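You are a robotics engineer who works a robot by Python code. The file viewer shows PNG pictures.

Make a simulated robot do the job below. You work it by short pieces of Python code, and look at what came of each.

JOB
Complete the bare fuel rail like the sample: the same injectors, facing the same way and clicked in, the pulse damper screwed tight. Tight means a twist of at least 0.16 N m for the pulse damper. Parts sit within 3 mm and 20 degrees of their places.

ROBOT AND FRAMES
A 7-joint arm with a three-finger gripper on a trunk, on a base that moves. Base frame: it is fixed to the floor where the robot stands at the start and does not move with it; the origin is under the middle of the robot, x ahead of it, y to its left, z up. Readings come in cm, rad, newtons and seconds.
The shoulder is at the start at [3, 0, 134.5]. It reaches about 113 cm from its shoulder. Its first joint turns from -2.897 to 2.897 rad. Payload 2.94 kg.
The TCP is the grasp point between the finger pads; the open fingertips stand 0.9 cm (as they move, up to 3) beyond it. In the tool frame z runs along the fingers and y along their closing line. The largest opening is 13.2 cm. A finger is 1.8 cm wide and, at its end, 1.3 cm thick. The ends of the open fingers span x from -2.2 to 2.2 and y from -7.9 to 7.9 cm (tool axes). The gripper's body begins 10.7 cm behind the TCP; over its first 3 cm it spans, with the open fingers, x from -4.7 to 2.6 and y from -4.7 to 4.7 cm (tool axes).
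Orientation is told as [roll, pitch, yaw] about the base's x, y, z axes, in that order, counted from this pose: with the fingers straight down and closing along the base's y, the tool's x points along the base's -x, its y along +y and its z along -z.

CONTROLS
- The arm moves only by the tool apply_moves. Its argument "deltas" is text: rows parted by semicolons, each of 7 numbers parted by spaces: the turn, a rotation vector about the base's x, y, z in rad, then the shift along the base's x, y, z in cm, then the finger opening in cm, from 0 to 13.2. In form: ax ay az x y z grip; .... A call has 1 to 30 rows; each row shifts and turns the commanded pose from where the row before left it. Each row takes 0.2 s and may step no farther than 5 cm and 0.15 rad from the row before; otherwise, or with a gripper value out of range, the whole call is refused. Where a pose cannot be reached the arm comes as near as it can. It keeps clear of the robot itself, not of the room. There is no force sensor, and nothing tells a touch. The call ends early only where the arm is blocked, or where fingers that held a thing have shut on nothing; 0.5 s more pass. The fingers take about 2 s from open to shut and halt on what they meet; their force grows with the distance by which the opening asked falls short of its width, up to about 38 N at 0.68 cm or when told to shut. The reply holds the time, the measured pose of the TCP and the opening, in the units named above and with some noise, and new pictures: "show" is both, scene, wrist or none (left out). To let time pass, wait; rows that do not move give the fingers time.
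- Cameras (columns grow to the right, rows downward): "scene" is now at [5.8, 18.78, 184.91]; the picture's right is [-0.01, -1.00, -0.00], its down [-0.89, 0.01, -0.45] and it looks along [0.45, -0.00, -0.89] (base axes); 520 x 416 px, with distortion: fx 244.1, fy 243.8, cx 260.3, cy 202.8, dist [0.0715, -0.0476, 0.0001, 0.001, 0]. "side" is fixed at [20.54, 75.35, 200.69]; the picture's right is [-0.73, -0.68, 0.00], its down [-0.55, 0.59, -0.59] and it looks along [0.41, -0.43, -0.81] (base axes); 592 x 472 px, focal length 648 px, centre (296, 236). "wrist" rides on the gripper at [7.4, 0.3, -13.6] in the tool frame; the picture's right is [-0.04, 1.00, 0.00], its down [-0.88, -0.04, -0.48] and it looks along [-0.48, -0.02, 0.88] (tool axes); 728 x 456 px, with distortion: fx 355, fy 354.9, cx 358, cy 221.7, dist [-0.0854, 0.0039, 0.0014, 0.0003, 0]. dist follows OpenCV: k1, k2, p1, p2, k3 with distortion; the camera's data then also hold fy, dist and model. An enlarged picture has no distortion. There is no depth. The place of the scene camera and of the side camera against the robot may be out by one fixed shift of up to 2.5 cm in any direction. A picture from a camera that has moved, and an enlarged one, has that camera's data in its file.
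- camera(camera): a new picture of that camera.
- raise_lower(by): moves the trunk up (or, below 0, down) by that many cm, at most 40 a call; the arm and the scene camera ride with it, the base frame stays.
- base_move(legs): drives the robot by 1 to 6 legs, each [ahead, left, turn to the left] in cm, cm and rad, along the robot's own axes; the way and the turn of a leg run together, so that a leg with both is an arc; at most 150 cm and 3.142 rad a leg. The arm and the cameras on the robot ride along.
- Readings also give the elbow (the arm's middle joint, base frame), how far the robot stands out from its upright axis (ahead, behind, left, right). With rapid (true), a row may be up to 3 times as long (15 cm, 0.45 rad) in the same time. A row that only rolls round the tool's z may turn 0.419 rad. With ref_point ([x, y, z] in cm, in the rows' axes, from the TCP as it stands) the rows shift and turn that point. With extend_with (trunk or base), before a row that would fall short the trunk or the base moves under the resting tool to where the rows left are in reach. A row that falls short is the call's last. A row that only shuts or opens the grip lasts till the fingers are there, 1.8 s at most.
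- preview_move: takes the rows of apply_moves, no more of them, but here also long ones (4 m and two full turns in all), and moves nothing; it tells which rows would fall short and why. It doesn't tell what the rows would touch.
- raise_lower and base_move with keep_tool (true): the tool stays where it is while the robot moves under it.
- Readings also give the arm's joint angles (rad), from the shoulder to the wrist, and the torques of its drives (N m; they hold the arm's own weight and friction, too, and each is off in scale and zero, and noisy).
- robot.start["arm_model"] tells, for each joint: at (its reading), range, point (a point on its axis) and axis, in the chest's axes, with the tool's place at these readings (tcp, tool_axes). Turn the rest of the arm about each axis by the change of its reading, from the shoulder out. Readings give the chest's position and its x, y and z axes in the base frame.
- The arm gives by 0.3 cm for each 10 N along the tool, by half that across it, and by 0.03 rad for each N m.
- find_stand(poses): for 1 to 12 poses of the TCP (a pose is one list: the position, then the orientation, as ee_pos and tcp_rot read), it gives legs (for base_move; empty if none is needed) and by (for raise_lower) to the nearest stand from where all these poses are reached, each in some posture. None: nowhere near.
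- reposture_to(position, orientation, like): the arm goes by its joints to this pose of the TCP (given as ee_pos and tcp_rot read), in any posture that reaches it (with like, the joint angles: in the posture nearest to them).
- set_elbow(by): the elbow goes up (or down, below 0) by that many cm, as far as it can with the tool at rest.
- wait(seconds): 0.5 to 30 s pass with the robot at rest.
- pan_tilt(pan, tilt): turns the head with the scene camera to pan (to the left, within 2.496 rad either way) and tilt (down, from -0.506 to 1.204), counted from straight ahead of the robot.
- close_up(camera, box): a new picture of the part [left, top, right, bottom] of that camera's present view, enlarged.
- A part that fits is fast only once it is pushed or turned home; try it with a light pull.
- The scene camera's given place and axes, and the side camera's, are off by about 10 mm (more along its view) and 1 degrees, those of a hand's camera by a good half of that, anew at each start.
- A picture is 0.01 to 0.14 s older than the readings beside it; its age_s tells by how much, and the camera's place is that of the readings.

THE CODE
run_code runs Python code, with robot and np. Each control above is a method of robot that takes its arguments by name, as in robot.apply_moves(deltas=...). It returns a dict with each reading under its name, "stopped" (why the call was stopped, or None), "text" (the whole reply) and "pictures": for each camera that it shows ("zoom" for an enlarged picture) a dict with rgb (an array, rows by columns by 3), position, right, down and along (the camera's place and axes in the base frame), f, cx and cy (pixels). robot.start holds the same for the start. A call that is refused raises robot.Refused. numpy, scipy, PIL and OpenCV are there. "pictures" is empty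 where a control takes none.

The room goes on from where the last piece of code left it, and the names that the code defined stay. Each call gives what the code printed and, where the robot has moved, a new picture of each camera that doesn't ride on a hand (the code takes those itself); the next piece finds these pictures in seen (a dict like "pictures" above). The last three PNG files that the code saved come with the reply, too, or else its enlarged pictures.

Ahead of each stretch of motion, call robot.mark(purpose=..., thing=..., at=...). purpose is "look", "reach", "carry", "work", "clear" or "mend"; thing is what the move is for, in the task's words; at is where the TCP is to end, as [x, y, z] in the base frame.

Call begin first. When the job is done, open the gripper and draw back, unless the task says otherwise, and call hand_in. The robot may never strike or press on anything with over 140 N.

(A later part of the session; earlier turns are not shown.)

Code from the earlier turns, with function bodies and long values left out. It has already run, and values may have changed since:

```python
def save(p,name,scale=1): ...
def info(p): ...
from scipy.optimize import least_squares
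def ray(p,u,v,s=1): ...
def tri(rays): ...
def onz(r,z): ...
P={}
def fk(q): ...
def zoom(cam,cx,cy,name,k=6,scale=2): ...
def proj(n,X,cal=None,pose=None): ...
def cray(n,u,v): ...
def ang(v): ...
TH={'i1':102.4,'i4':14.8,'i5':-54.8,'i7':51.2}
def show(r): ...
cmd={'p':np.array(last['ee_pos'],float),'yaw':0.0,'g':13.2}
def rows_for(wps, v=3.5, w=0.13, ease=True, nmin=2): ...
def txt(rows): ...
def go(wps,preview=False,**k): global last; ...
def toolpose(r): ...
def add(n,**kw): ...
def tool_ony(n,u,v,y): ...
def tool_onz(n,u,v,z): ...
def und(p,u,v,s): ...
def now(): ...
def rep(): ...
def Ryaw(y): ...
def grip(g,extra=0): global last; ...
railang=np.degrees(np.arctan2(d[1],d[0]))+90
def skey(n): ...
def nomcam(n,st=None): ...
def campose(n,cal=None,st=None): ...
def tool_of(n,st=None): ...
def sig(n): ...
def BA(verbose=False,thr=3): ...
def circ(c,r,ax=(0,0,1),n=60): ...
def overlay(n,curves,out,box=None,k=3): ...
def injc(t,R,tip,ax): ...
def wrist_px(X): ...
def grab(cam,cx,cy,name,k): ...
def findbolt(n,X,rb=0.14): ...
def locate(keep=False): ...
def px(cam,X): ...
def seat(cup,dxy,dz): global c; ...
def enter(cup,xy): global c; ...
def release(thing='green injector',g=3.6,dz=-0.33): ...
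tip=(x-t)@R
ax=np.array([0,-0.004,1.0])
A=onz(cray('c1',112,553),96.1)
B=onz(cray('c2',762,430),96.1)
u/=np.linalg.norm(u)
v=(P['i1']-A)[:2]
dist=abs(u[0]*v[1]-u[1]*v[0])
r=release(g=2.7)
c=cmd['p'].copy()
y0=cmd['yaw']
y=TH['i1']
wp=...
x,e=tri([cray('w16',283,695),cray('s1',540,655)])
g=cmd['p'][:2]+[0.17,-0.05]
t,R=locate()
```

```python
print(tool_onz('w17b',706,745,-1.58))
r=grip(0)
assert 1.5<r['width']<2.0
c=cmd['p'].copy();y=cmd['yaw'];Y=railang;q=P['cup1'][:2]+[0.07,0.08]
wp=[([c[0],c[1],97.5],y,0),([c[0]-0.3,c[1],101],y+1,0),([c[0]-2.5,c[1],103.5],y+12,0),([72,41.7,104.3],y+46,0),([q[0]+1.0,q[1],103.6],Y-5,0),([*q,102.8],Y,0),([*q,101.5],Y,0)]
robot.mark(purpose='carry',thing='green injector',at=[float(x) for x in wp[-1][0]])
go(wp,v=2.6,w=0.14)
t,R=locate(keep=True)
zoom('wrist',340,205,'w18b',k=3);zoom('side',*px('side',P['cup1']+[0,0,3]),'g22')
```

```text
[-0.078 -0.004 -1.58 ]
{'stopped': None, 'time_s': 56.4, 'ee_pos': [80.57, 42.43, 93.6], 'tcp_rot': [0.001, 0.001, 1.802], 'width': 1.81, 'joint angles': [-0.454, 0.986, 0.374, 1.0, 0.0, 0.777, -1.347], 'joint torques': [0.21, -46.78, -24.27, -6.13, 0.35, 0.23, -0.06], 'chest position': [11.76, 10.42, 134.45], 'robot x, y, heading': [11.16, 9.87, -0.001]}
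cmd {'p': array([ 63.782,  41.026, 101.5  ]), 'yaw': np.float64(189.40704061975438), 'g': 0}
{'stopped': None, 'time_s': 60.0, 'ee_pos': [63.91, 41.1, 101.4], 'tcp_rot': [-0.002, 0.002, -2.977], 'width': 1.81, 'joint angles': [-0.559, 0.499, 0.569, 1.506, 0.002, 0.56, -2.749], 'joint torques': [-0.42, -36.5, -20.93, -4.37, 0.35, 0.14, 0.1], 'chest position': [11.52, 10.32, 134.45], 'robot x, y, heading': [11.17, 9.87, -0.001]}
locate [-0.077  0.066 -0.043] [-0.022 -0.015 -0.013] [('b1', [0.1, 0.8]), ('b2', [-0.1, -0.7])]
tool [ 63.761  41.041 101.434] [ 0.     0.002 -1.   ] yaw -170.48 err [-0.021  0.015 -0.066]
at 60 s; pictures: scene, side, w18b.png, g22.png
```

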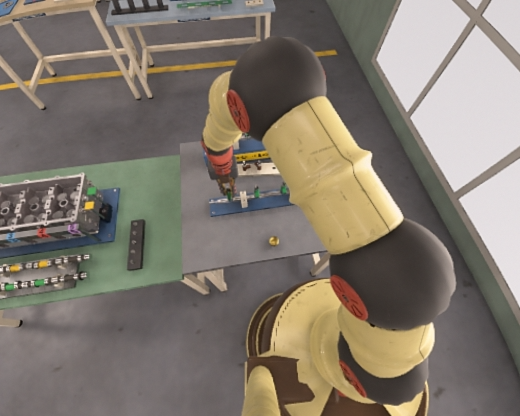

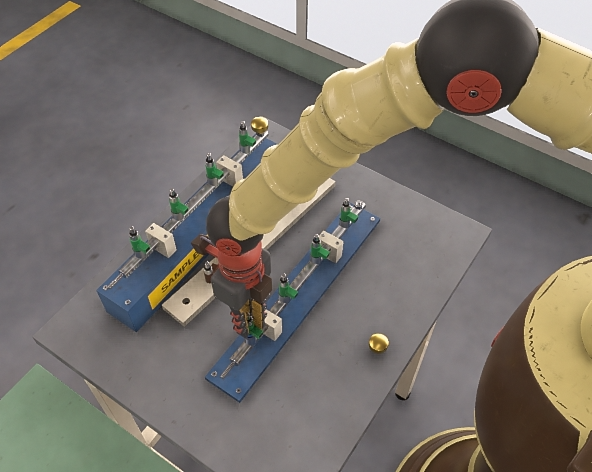

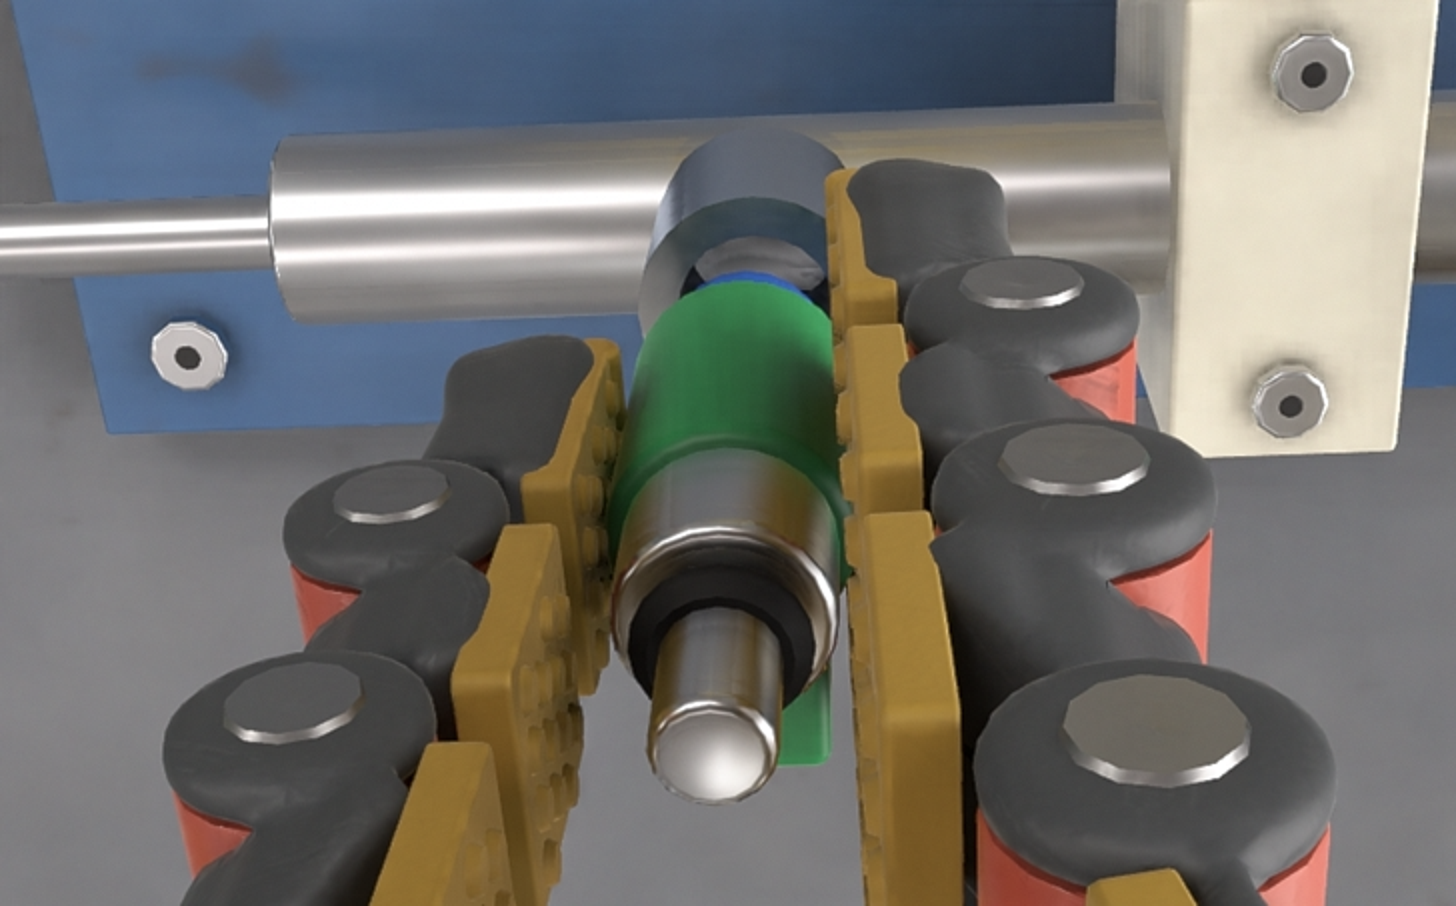

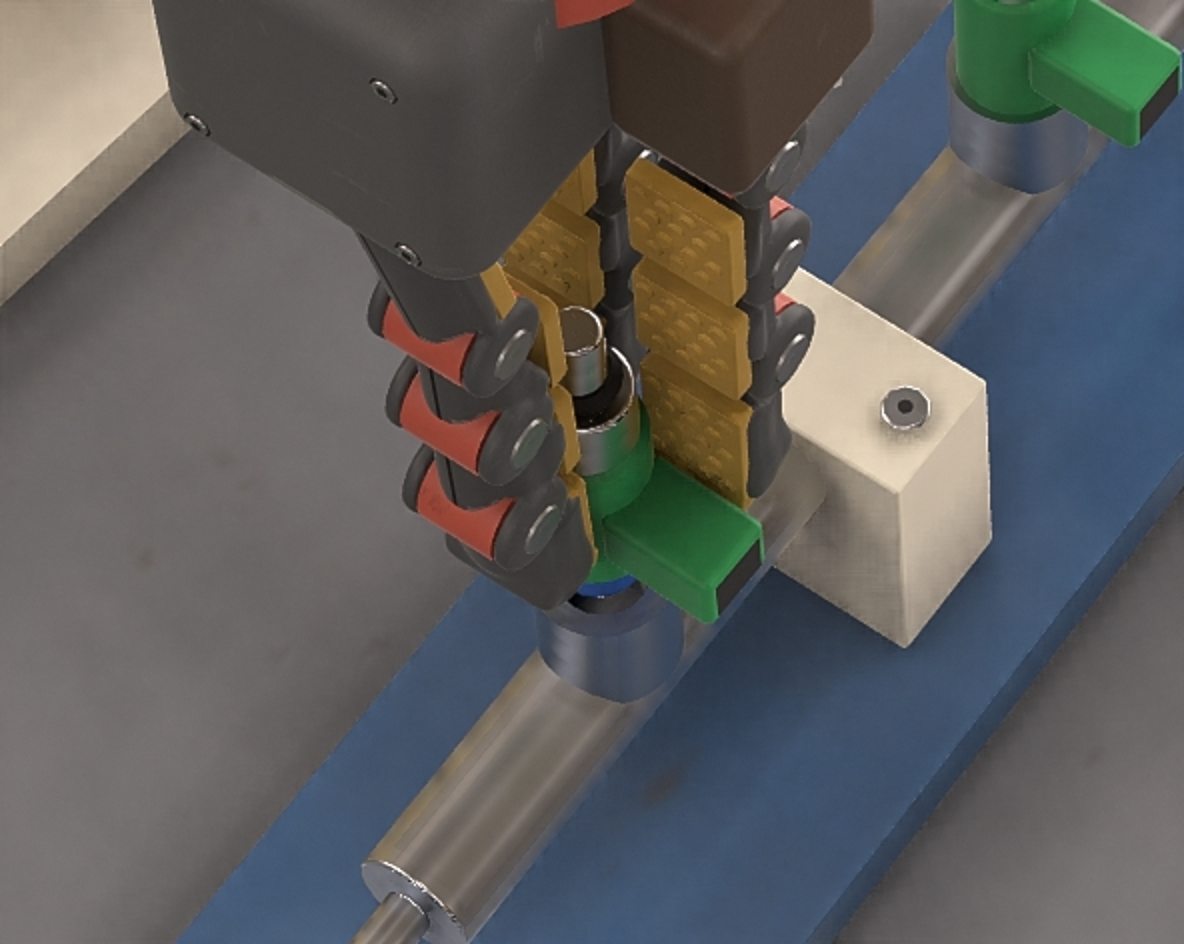

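```python
x,e=tri([cray('w18b',711,753),cray('g22',578,330)]);tip=(x-t)@R;print(tip,e)
tip=tool_onz('w18b',711,753,-1.62);print(tip)
ax=np.array([0,0.0,1.0])
e=t+R@(tip+ax*6.9)-P['cup1'];print('spigot-cup',e)
if np.hypot(*e[:2])<0.13:
    print(enter('cup1',cmd['p'][:2]-0.6*e[:2]))
    zoom('wrist',340,205,'w19b',k=3);zoom('side',*px('side',P['cup1']+[0,0,3]),'g23')
    uv=wrist_px(P['damp']);print(uv);zoom('wrist',*uv,'d1',k=6)
```

```text
[-0.131  0.029 -1.596] [0.005, 0.005]
[-0.112  0.027 -1.62 ]
spigot-cup [-0.057  0.06   0.44 ]
cmd {'p': array([ 63.816,  40.99 , 100.544]), 'yaw': np.float64(189.40704061975438), 'g': 0}
{'stopped': None, 'time_s': 61.4, 'ee_pos': [63.88, 41.1, 100.58], 'tcp_rot': [0.0, 0.002, -2.977], 'width': 1.81, 'joint angles': [-0.559, 0.513, 0.574, 1.497, 0.0, 0.548, -2.747], 'joint torques': [-0.34, -34.91, -21.12, -3.7, 0.48, 0.41, 0.02], 'chest position': [11.5, 10.32, 134.45], 'robot x, y, heading': [11.17, 9.87, -0.001]}
locate [-0.051 -0.315  0.12 ] [ 0.029 -0.015 -0.023] [('b1', [-0.0, 0.4]), ('b2', [0.1, -0.6])]
tool [ 63.764  40.999 100.509] [ 0.001  0.    -1.   ] yaw -170.51 err [-0.053  0.008 -0.034]
spigot-cup [-0.05   0.007 -0.485]
cmd {'p': array([63.816, 40.99 , 98.914]), 'yaw': np.float64(189.40704061975438), 'g': 0}
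{'stopped': None, 'time_s': 62.6, 'ee_pos': [63.78, 41.07, 99.82], 'tcp_rot': [0.0, 0.002, -2.977], 'width': 1.81, 'joint angles': [-0.559, 0.538, 0.574, 1.478, -0.002, 0.548, -2.745], 'joint torques': [-0.88, -24.02, -13.57, -3.04, 0.56, -0.81, 0.03], 'chest position': [11.31, 10.08, 134.38], 'robot x, y, heading': [11.16, 9.87, -0.001]}
locate [-0.194 -0.166  0.339] [ 0.019 -0.034 -0.013] [('b1', [-0.6, 0.3]), ('b2', [0.8, -0.4])]
tool [63.825 40.995 99.827] [ 0.001  0.001 -1.   ] yaw -170.7 err [0.009 0.005 0.913]
tip above cup [0.004 0.003 5.733]
cmd {'p': array([ 63.816,  40.99 , 100.157]), 'yaw': np.float64(189.40704061975438), 'g': 0}
{'stopped': None, 'time_s': 63.6, 'ee_pos': [63.78, 41.07, 99.83], 'tcp_rot': [0.0, 0.002, -2.977], 'width': 1.81, 'joint angles': [-0.559, 0.522, 0.579, 1.494, -0.002, 0.539, -2.745], 'joint torques': [-1.2, -41.04, -23.42, -4.62, 0.68, 0.31, 0.02], 'chest position': [11.71, 10.49, 134.36], 'robot x, y, heading': [11.17, 9.88, -0.001]}
locate [-0.179 -0.223  0.357] [ 0.023 -0.034 -0.02 ] [('b1', [-0.6, 0.4]), ('b2', [0.9, -0.5])]
tool [63.823 40.996 99.828] [ 0.002  0.001 -1.   ] yaw -170.72 err [ 0.006  0.006 -0.329]
after pull [0.002 0.004 5.734]
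True
[517.016 352.771]
at 64 s; pictures: scene, side, w19b.png, g23.png, d1.png
```

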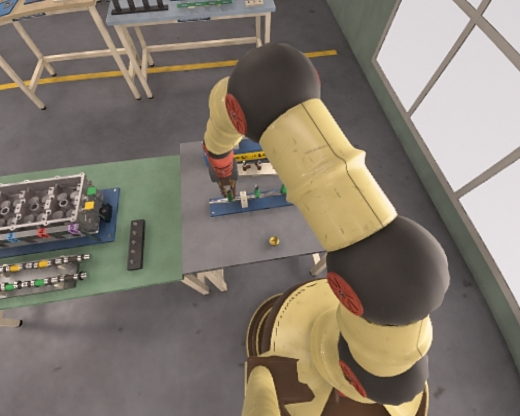

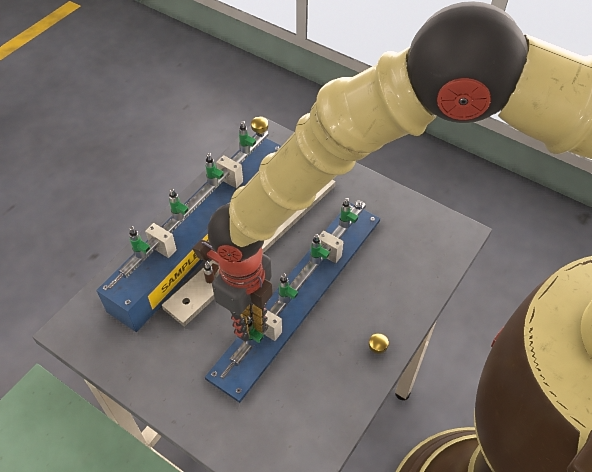

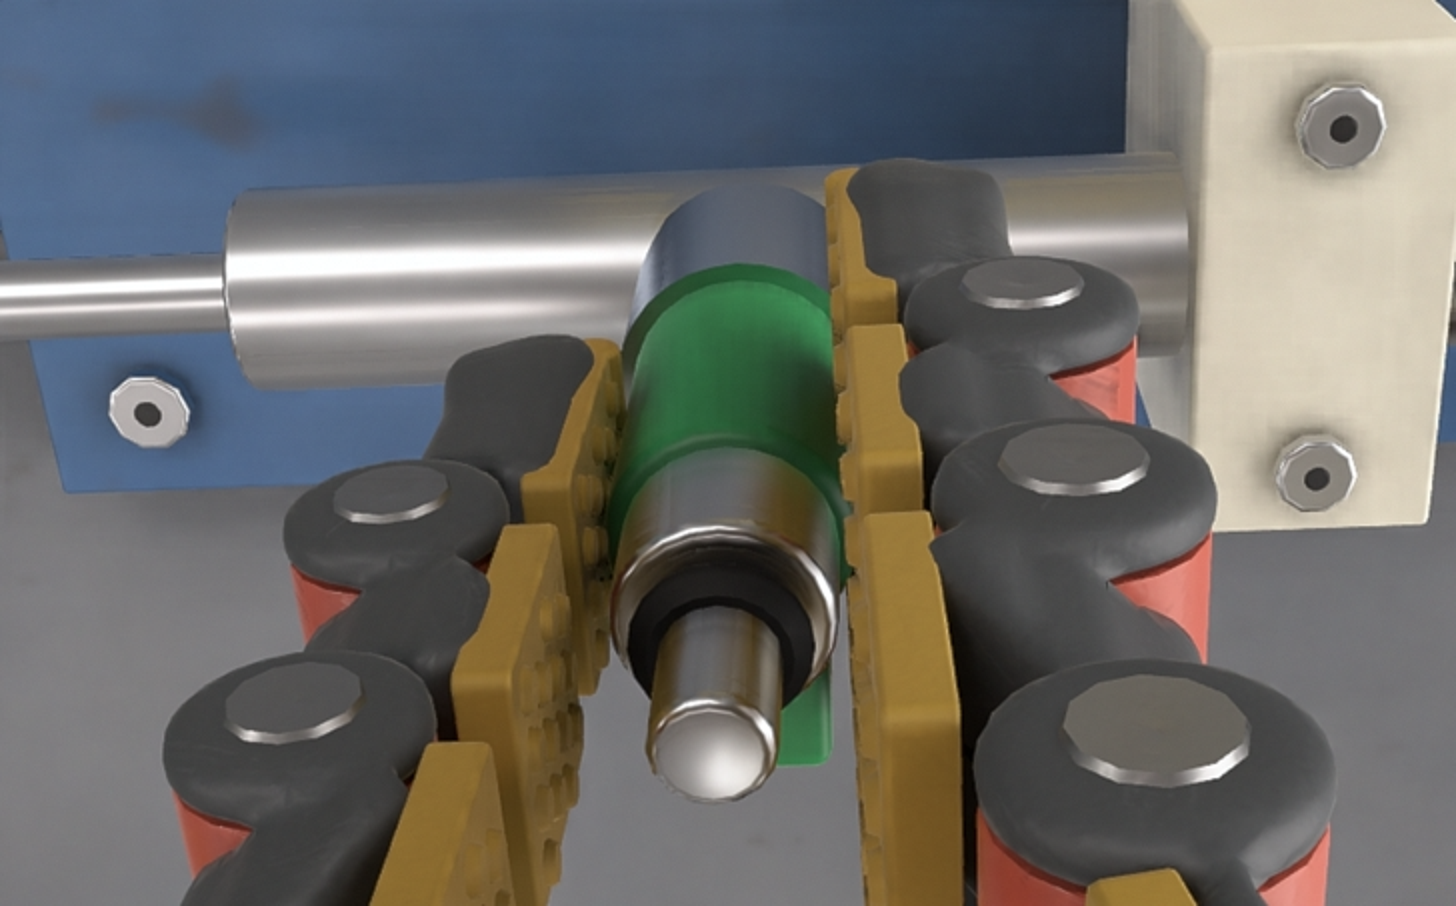

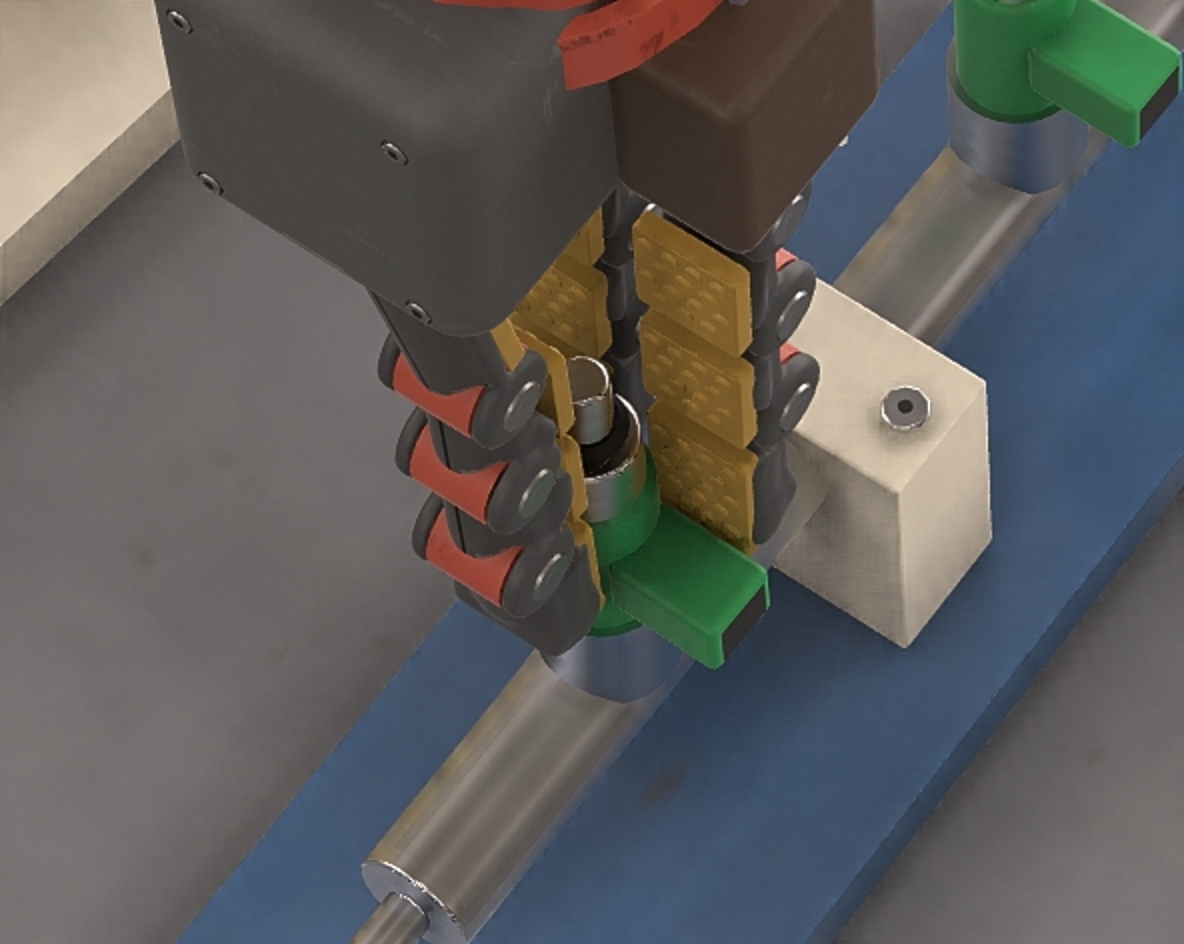

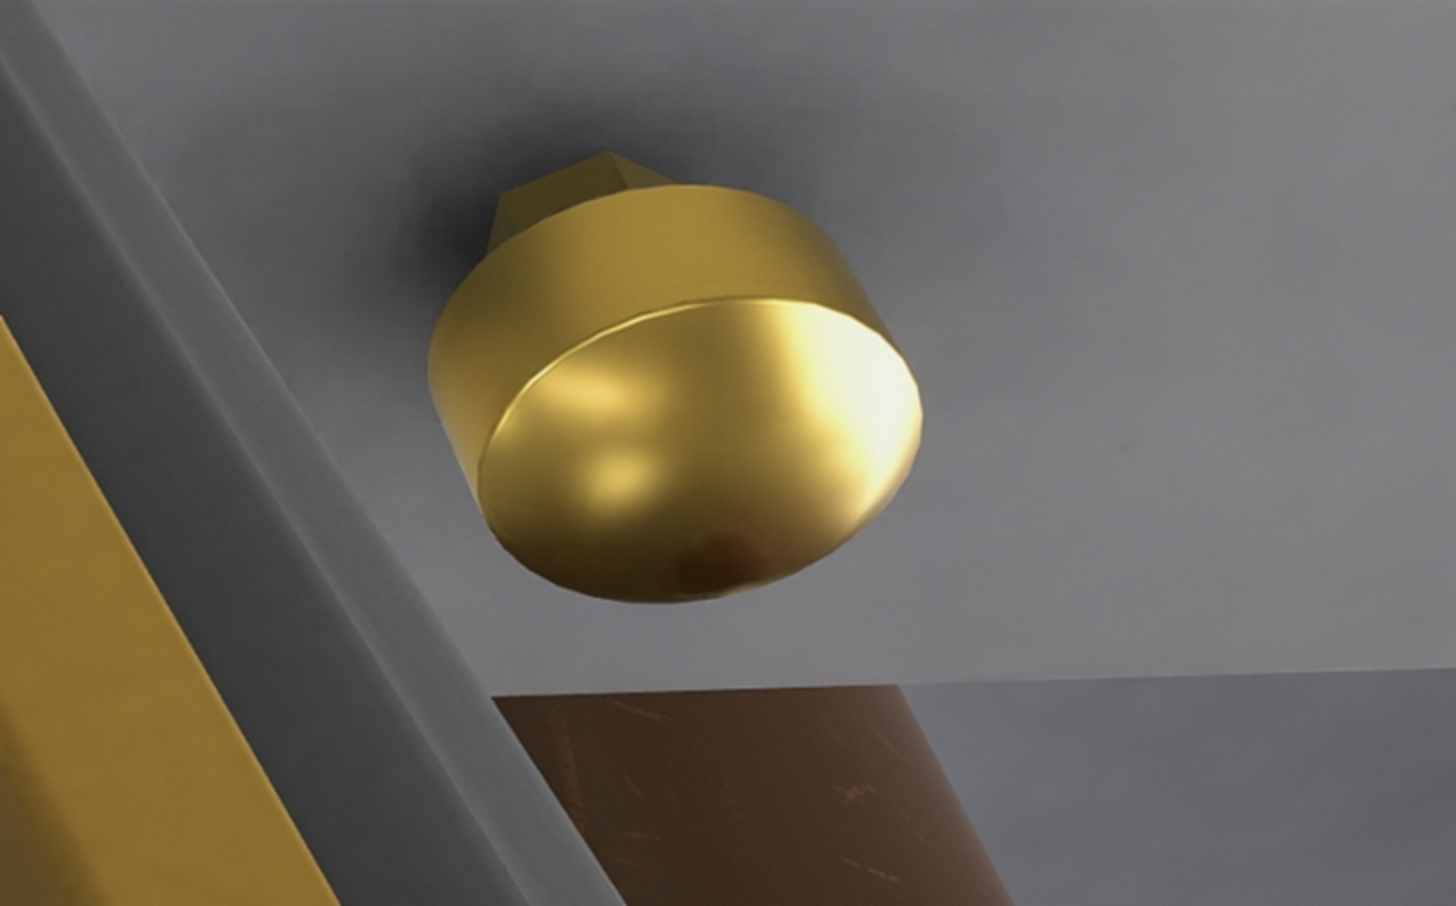

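```python
top=[('d1',u,v) for u,v in [(481,500),(490,447),(530,383),(600,333),(700,302),(790,302),(860,323),(910,372),(922,415)]]+[('s7',u,v) for u,v in [(477,458),(490,510),(540,553),(600,565),(660,550),(700,500),(706,465),(690,410),(640,369),(585,358),(520,377)]]
bot=[('d1',u,v) for u,v in [(429,370),(440,315),(487,255),(560,210),(630,189),(690,184),(760,196),(815,224)]]+[('s7',u,v) for u,v in [(470,500),(490,555),(530,587),(585,602),(640,590),(680,560)]]
def f(x): return [np.hypot(*(onz(cray(*o),z)[:2]-x[:2]))-x[2] for L,z in [(top,x[3]),(bot,x[4])] for o in L]
s=least_squares(f,[47.5,23.6,1.8,90.3,89]);D=s.x;print('damper x y r ztop zbot',D,np.abs(s.fun).max())
for z in [88,88.05,88.1,88.2]:print(z,[np.hypot(*(onz(cray('d1',*uv),z)[:2]-D[:2])) for uv in [(610,151),(500,194)]])
# stud hex top
hx=[('w8b',u,v) for u,v in [(1298,237),(1402,235),(1446,315),(1294,395),(1254,318)]]+[('s5',u,v) for u,v in [(823,137),(843,168),(893,173),(921,143)]]
s=least_squares(lambda x:[np.hypot(*(onz(cray(*o),x[3])[:2]-x[:2]))-x[2] for o in hx],[*P['stud'][:2],0.9,95]);print('hex',s.x,np.abs(s.fun).max(),'stud top',P['stud']);HEX=s.x
print(tri([cray('w8b',1372,350),cray('s5',877,103),cray('w6b',1335,288),cray('w5b',1296,220)]))
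# sample damper rim
sd=P['S4'][:2]+P['stud'][:2]-P['cup4'][:2]
for nm,L in [('top',[(786,150),(800,185),(840,210),(890,218),(940,208),(978,182),(991,148)]),('bot',[(790,210),(810,243),(850,264),(890,269),(940,260),(980,232)])]:
    s=least_squares(lambda x:[np.hypot(*(onz(cray('s2',*o),x[0])[:2]-sd))-D[2] for o in L],[104]);print(nm,s.x,np.abs(s.fun).max(),'on bare rail',s.x-(P['sb4'][2]-P['b4'][2]))
zoom('side',*px('side',P['stud']),'g24')
```

```text
damper x y r ztop zbot [47.501 23.69   1.782 90.408 89.174] 0.06907462961677902
88 [np.float64(0.9713210107802452), np.float64(1.0017043254188462)]
88.05 [np.float64(1.0228310991222755), np.float64(1.0507549964002842)]
88.1 [np.float64(1.0750324234565432), np.float64(1.1007092250156023)]
88.2 [np.float64(1.1811410280712604), np.float64(1.20287611798301)]
hex [69.731  3.996  0.863 94.653] 0.03768875638716962 stud top [69.719  3.992 95.549]
(array([69.743,  3.968, 95.534]), [0.027, 0.009, 0.032, 0.028])
top [104.097] 0.03774175475092889 on bare rail [97.117]
bot [102.877] 0.021264105963637592 on bare rail [95.898]
at 64 s; pictures: g24.png
```

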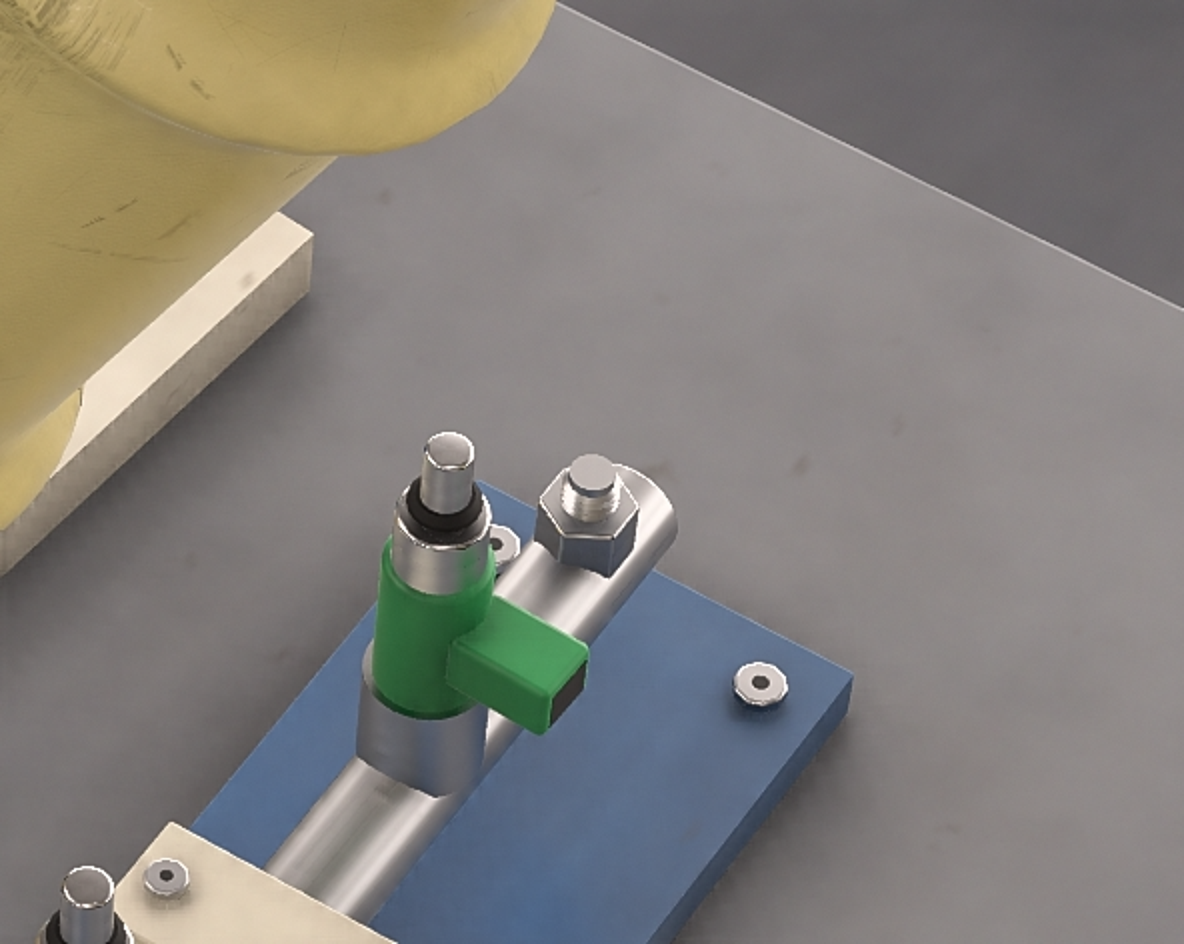

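```python
c=cmd['p'].copy();y0=cmd['yaw'];y=162.0;g=D[:2]
wp=[([c[0],c[1],105],y0,3.6),([c[0]-2.5,c[1]-1,106.3],y0-2,4.2),([g[0]+2,g[1]+2.2,101],y+3,5.2),([*g,96.5],y,5.2),([*g,91.65],y,5.2)]
go(wp,v=3.0,preview=True)
r=release();assert r['width']>3
robot.mark(purpose='reach',thing='pulse damper',at=[float(x) for x in wp[-1][0]])
go(wp,v=3.0)
t,R=locate();print('damper in tool',(np.r_[D[:2],D[3]]-t)@R);axd=np.array([0,0,-1])@R
zoom('wrist',340,205,'w20b',k=3);zoom('side',*px('side',P['damp']+[0,0,2]),'g25')
```

```text
14 every row is in reach
{'stopped': None, 'time_s': 64.5, 'ee_pos': [63.76, 41.07, 99.8], 'tcp_rot': [0.002, 0.0, -2.978], 'width': 3.57, 'joint angles': [-0.559, 0.527, 0.578, 1.489, -0.002, 0.543, -2.745], 'joint torques': [0.42, -37.06, -21.63, -5.22, 0.46, 0.29, -0.12], 'chest position': [11.66, 10.38, 134.45], 'robot x, y, heading': [11.16, 9.87, -0.001]}
cmd {'p': array([47.501, 23.69 , 91.65 ]), 'yaw': 162.0, 'g': 5.2}
{'stopped': None, 'time_s': 67.8, 'ee_pos': [47.32, 23.63, 91.7], 'tcp_rot': [0.003, 0.001, 2.828], 'width': 5.02, 'joint angles': [-0.393, 0.337, 0.866, 1.894, -0.077, 0.047, -2.358], 'joint torques': [-0.13, -27.32, -14.1, 0.41, 0.28, 0.04, 0.17], 'chest position': [11.3, 9.93, 134.33], 'robot x, y, heading': [11.16, 9.87, -0.001]}
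locate [0. 0. 0.] [0. 0. 0.] []
tool [47.425 23.694 91.69 ] [-0.002 -0.005 -1.   ] yaw 162.08 err [-0.076  0.004  0.04 ]
damper in tool [ 0.074 -0.027  1.282]
at 68 s; pictures: scene, side, w20b.png, g25.png
```

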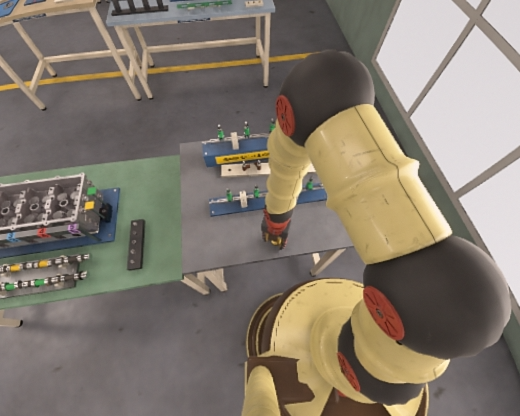

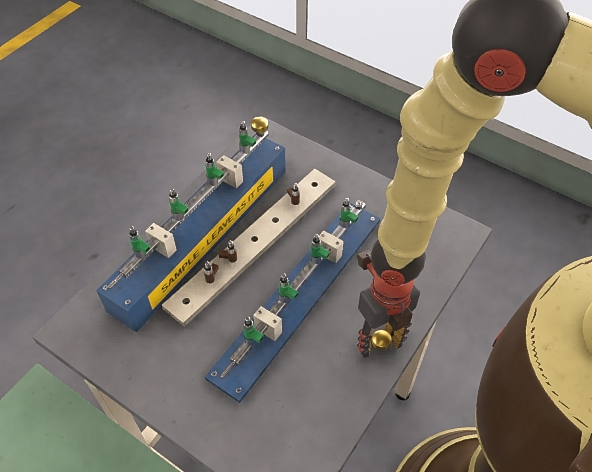

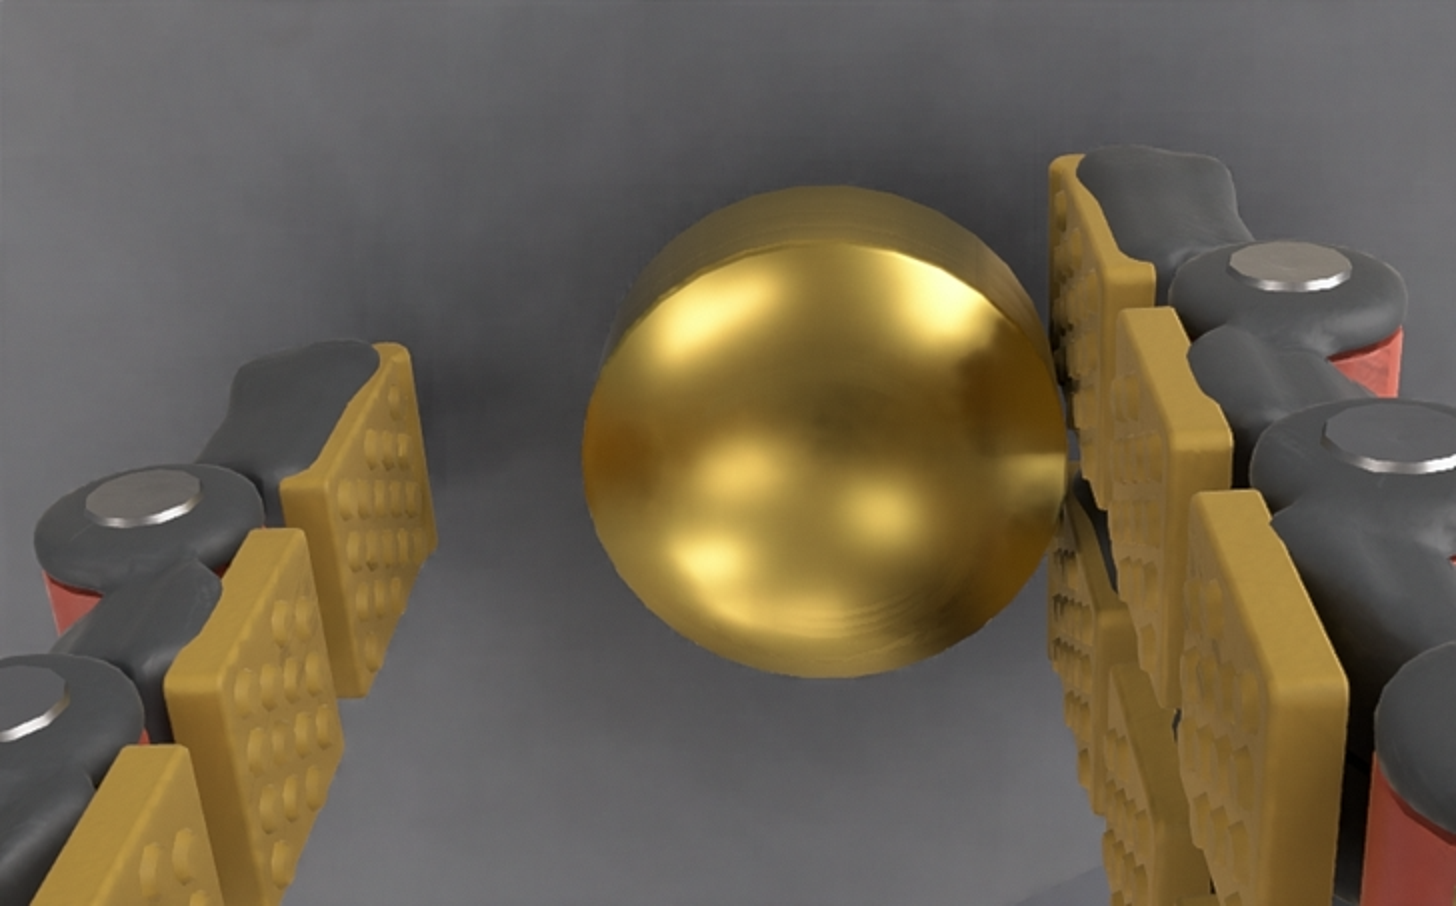

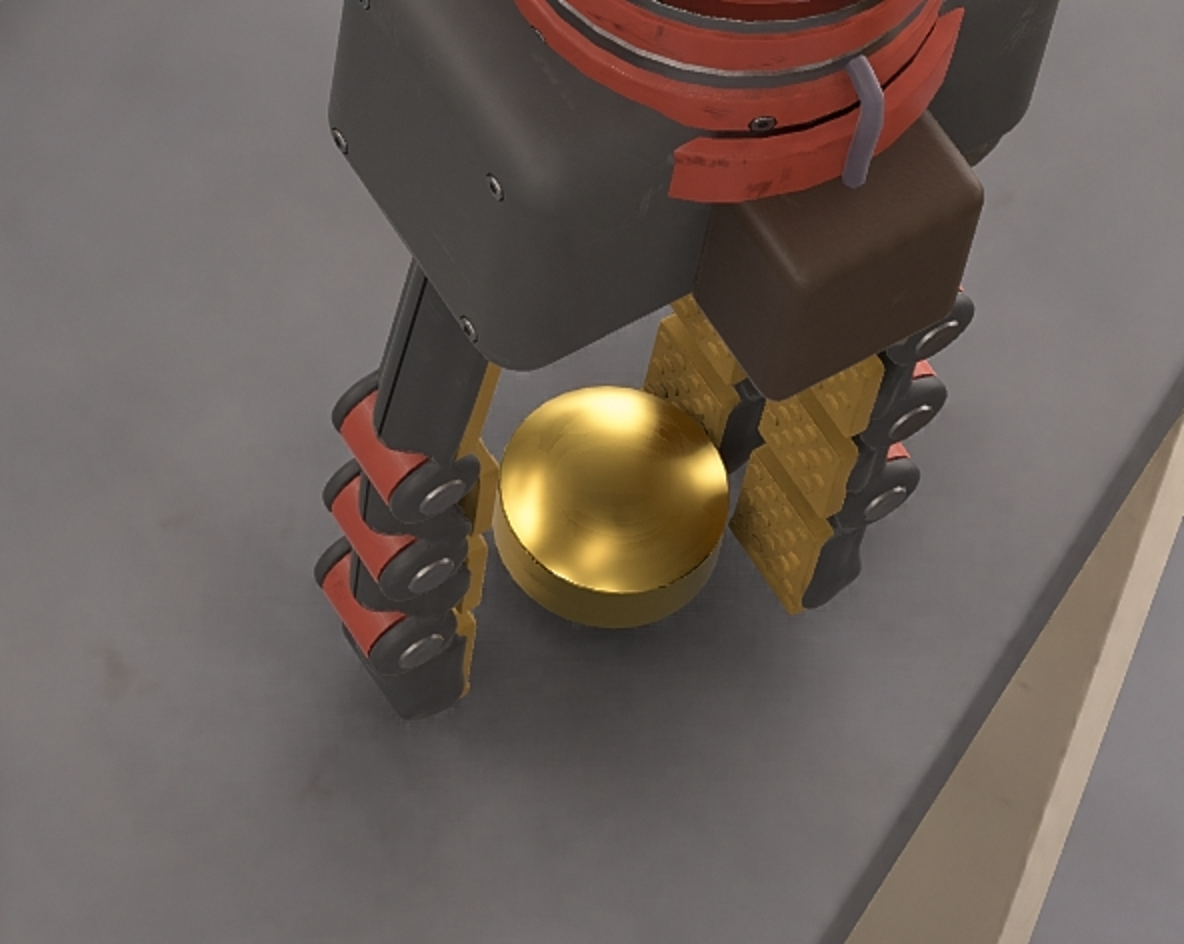

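```python
topg=[('g25',u,v) for u,v in [(499,487),(512,538),(560,580),(620,592),(680,577),(720,530),(728,492),(712,438),(662,397),(608,386),(543,405)]]
topw=[('w20b',u,v) for u,v in [(584,455),(605,372),(660,303),(740,257),(825,243),(910,254),(990,298),(1045,365),(1066,450),(1030,570),(940,652),(830,679),(720,655),(625,575)]]
for L in (topg,topw):
    s=least_squares(lambda x:[np.hypot(*(onz(cray(*o),D[3])[:2]-x[:2]))-x[2] for o in L],D[:3]);print(s.x,np.abs(s.fun).max(),(np.r_[s.x[:2],D[3]]-t)@R)
print(D)
print(proj('g25',t+R@[-0.87,-2.51,2.85]),proj('g25',t+R@[-2.17,2.51,2.85]))
```

```text
[47.59  22.725  1.796] 0.046553494975702936 [0.456 0.865 1.287]
[47.607 22.834  1.766] 0.02444686052497258 [0.438 0.755 1.287]
[47.501 23.69   1.782 90.408 89.174]
[465.205 696.095] [782.754 622.903]
at 68 s; pictures: none, as the robot has not moved
```

```python
c=cmd['p']+[0.17,-0.86,0]
robot.mark(purpose='reach',thing='pulse damper',at=[float(x) for x in c])
go([(c,cmd['yaw'],4.6)],v=0.4)
t,R=locate();axd=np.array([0,0,-1])@R
zoom('wrist',340,205,'w21b',k=3)
```

```text
cmd {'p': array([47.671, 22.83 , 91.65 ]), 'yaw': 162.0, 'g': 4.6}
{'stopped': None, 'time_s': 69.0, 'ee_pos': [47.64, 22.82, 91.69], 'tcp_rot': [-0.001, -0.002, 2.829], 'width': 4.64, 'joint angles': [-0.365, 0.344, 0.853, 1.904, 0.059, 0.037, -2.524], 'joint torques': [-0.06, -25.3, -15.0, 0.52, 0.28, 0.24, 0.06], 'chest position': [11.46, 10.1, 134.44], 'robot x, y, heading': [11.17, 9.87, -0.001]}
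locate [0. 0. 0.] [0. 0. 0.] []
tool [47.614 22.954 91.737] [-0.001  0.001 -1.   ] yaw 162.01 err [-0.057  0.124  0.087]
at 69 s; pictures: scene, side, w21b.png
```

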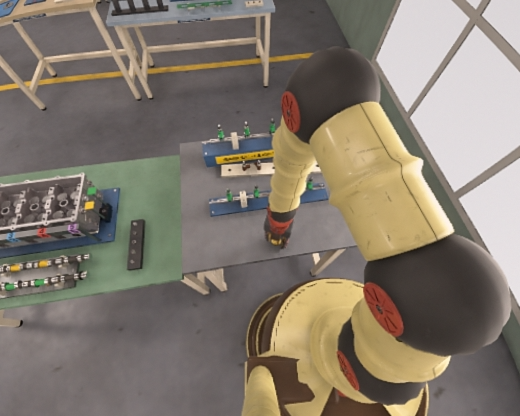

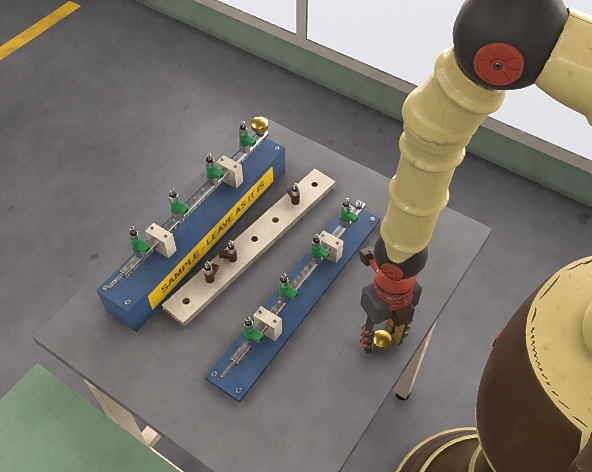

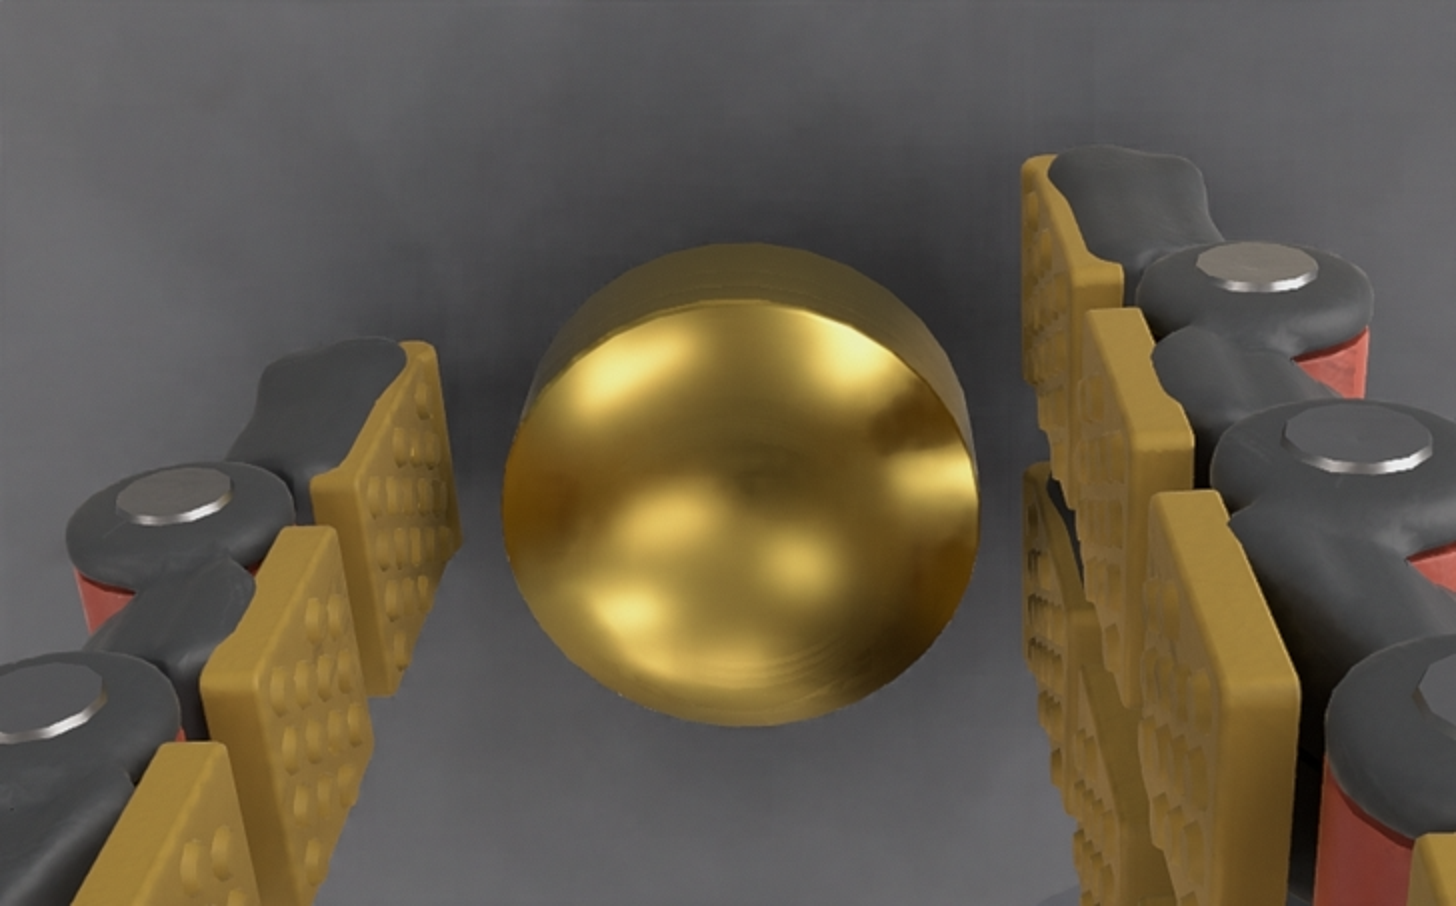

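```python
r=grip(3.0)
assert 3.2<r['width']<3.7
grab('wrist',340,205,'w22b',3)
STUD=np.array([69.735,3.985,95.54])
c=cmd['p'].copy();y=cmd['yaw'];q=STUD[:2]+[0.03,0.04]
wp=[([c[0],c[1],94],y,3.0),([50.5,20.5,99.5],y,3.0),([62,8,105.5],y,3.0),([68.5,3.7,105],y,3.0),([*q,103.3],y,3.0),([*q,100.0],y,3.0)]
go(wp,v=2.0,preview=True)
robot.mark(purpose='carry',thing='pulse damper',at=[float(x) for x in wp[-1][0]])
go(wp,v=2.0)
t,R=locate()
zoom('wrist',340,205,'w23b',k=3);zoom('side',*px('side',P['stud']+[0,0,2]),'g26');zoom('scene',*px('scene',P['stud']+[0,0,2]),'g27')
```

```text
{'stopped': None, 'time_s': 70.5, 'ee_pos': [47.65, 22.8, 91.7], 'tcp_rot': [-0.001, 0.0, 2.829], 'width': 3.47, 'joint angles': [-0.367, 0.353, 0.841, 1.913, 0.016, 0.031, -2.48], 'joint torques': [-0.28, -25.53, -14.37, 1.59, 0.4, 0.08, 0.05], 'chest position': [11.46, 10.1, 134.44], 'robot x, y, heading': [11.16, 9.87, -0.001]}
22 every row is in reach
cmd {'p': array([ 69.765,   4.025, 100.   ]), 'yaw': 162.0, 'g': 3.0}
{'stopped': None, 'time_s': 75.3, 'ee_pos': [69.87, 3.98, 100.02], 'tcp_rot': [-0.001, 0.0, 2.83], 'width': 3.47, 'joint angles': [0.106, 0.489, 0.574, 1.58, 0.002, 0.492, -2.939], 'joint torques': [-0.26, -36.69, -20.72, -3.83, 0.42, 0.16, -0.05], 'chest position': [11.64, 9.98, 134.45], 'robot x, y, heading': [11.16, 9.87, -0.001]}
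locate [ 0.155 -0.94   0.017] [ 0.102  0.037 -0.071] [('b3', [-0.3, 0.5]), ('b4', [0.4, -0.9]), ('b6', [-0.4, -0.0])]
tool [69.788  3.949 99.991] [ 0.001  0.    -1.   ] yaw 162.18 err [ 0.023 -0.076 -0.009]
at 75 s; pictures: scene, side, w23b.png, g26.png, g27.png
```

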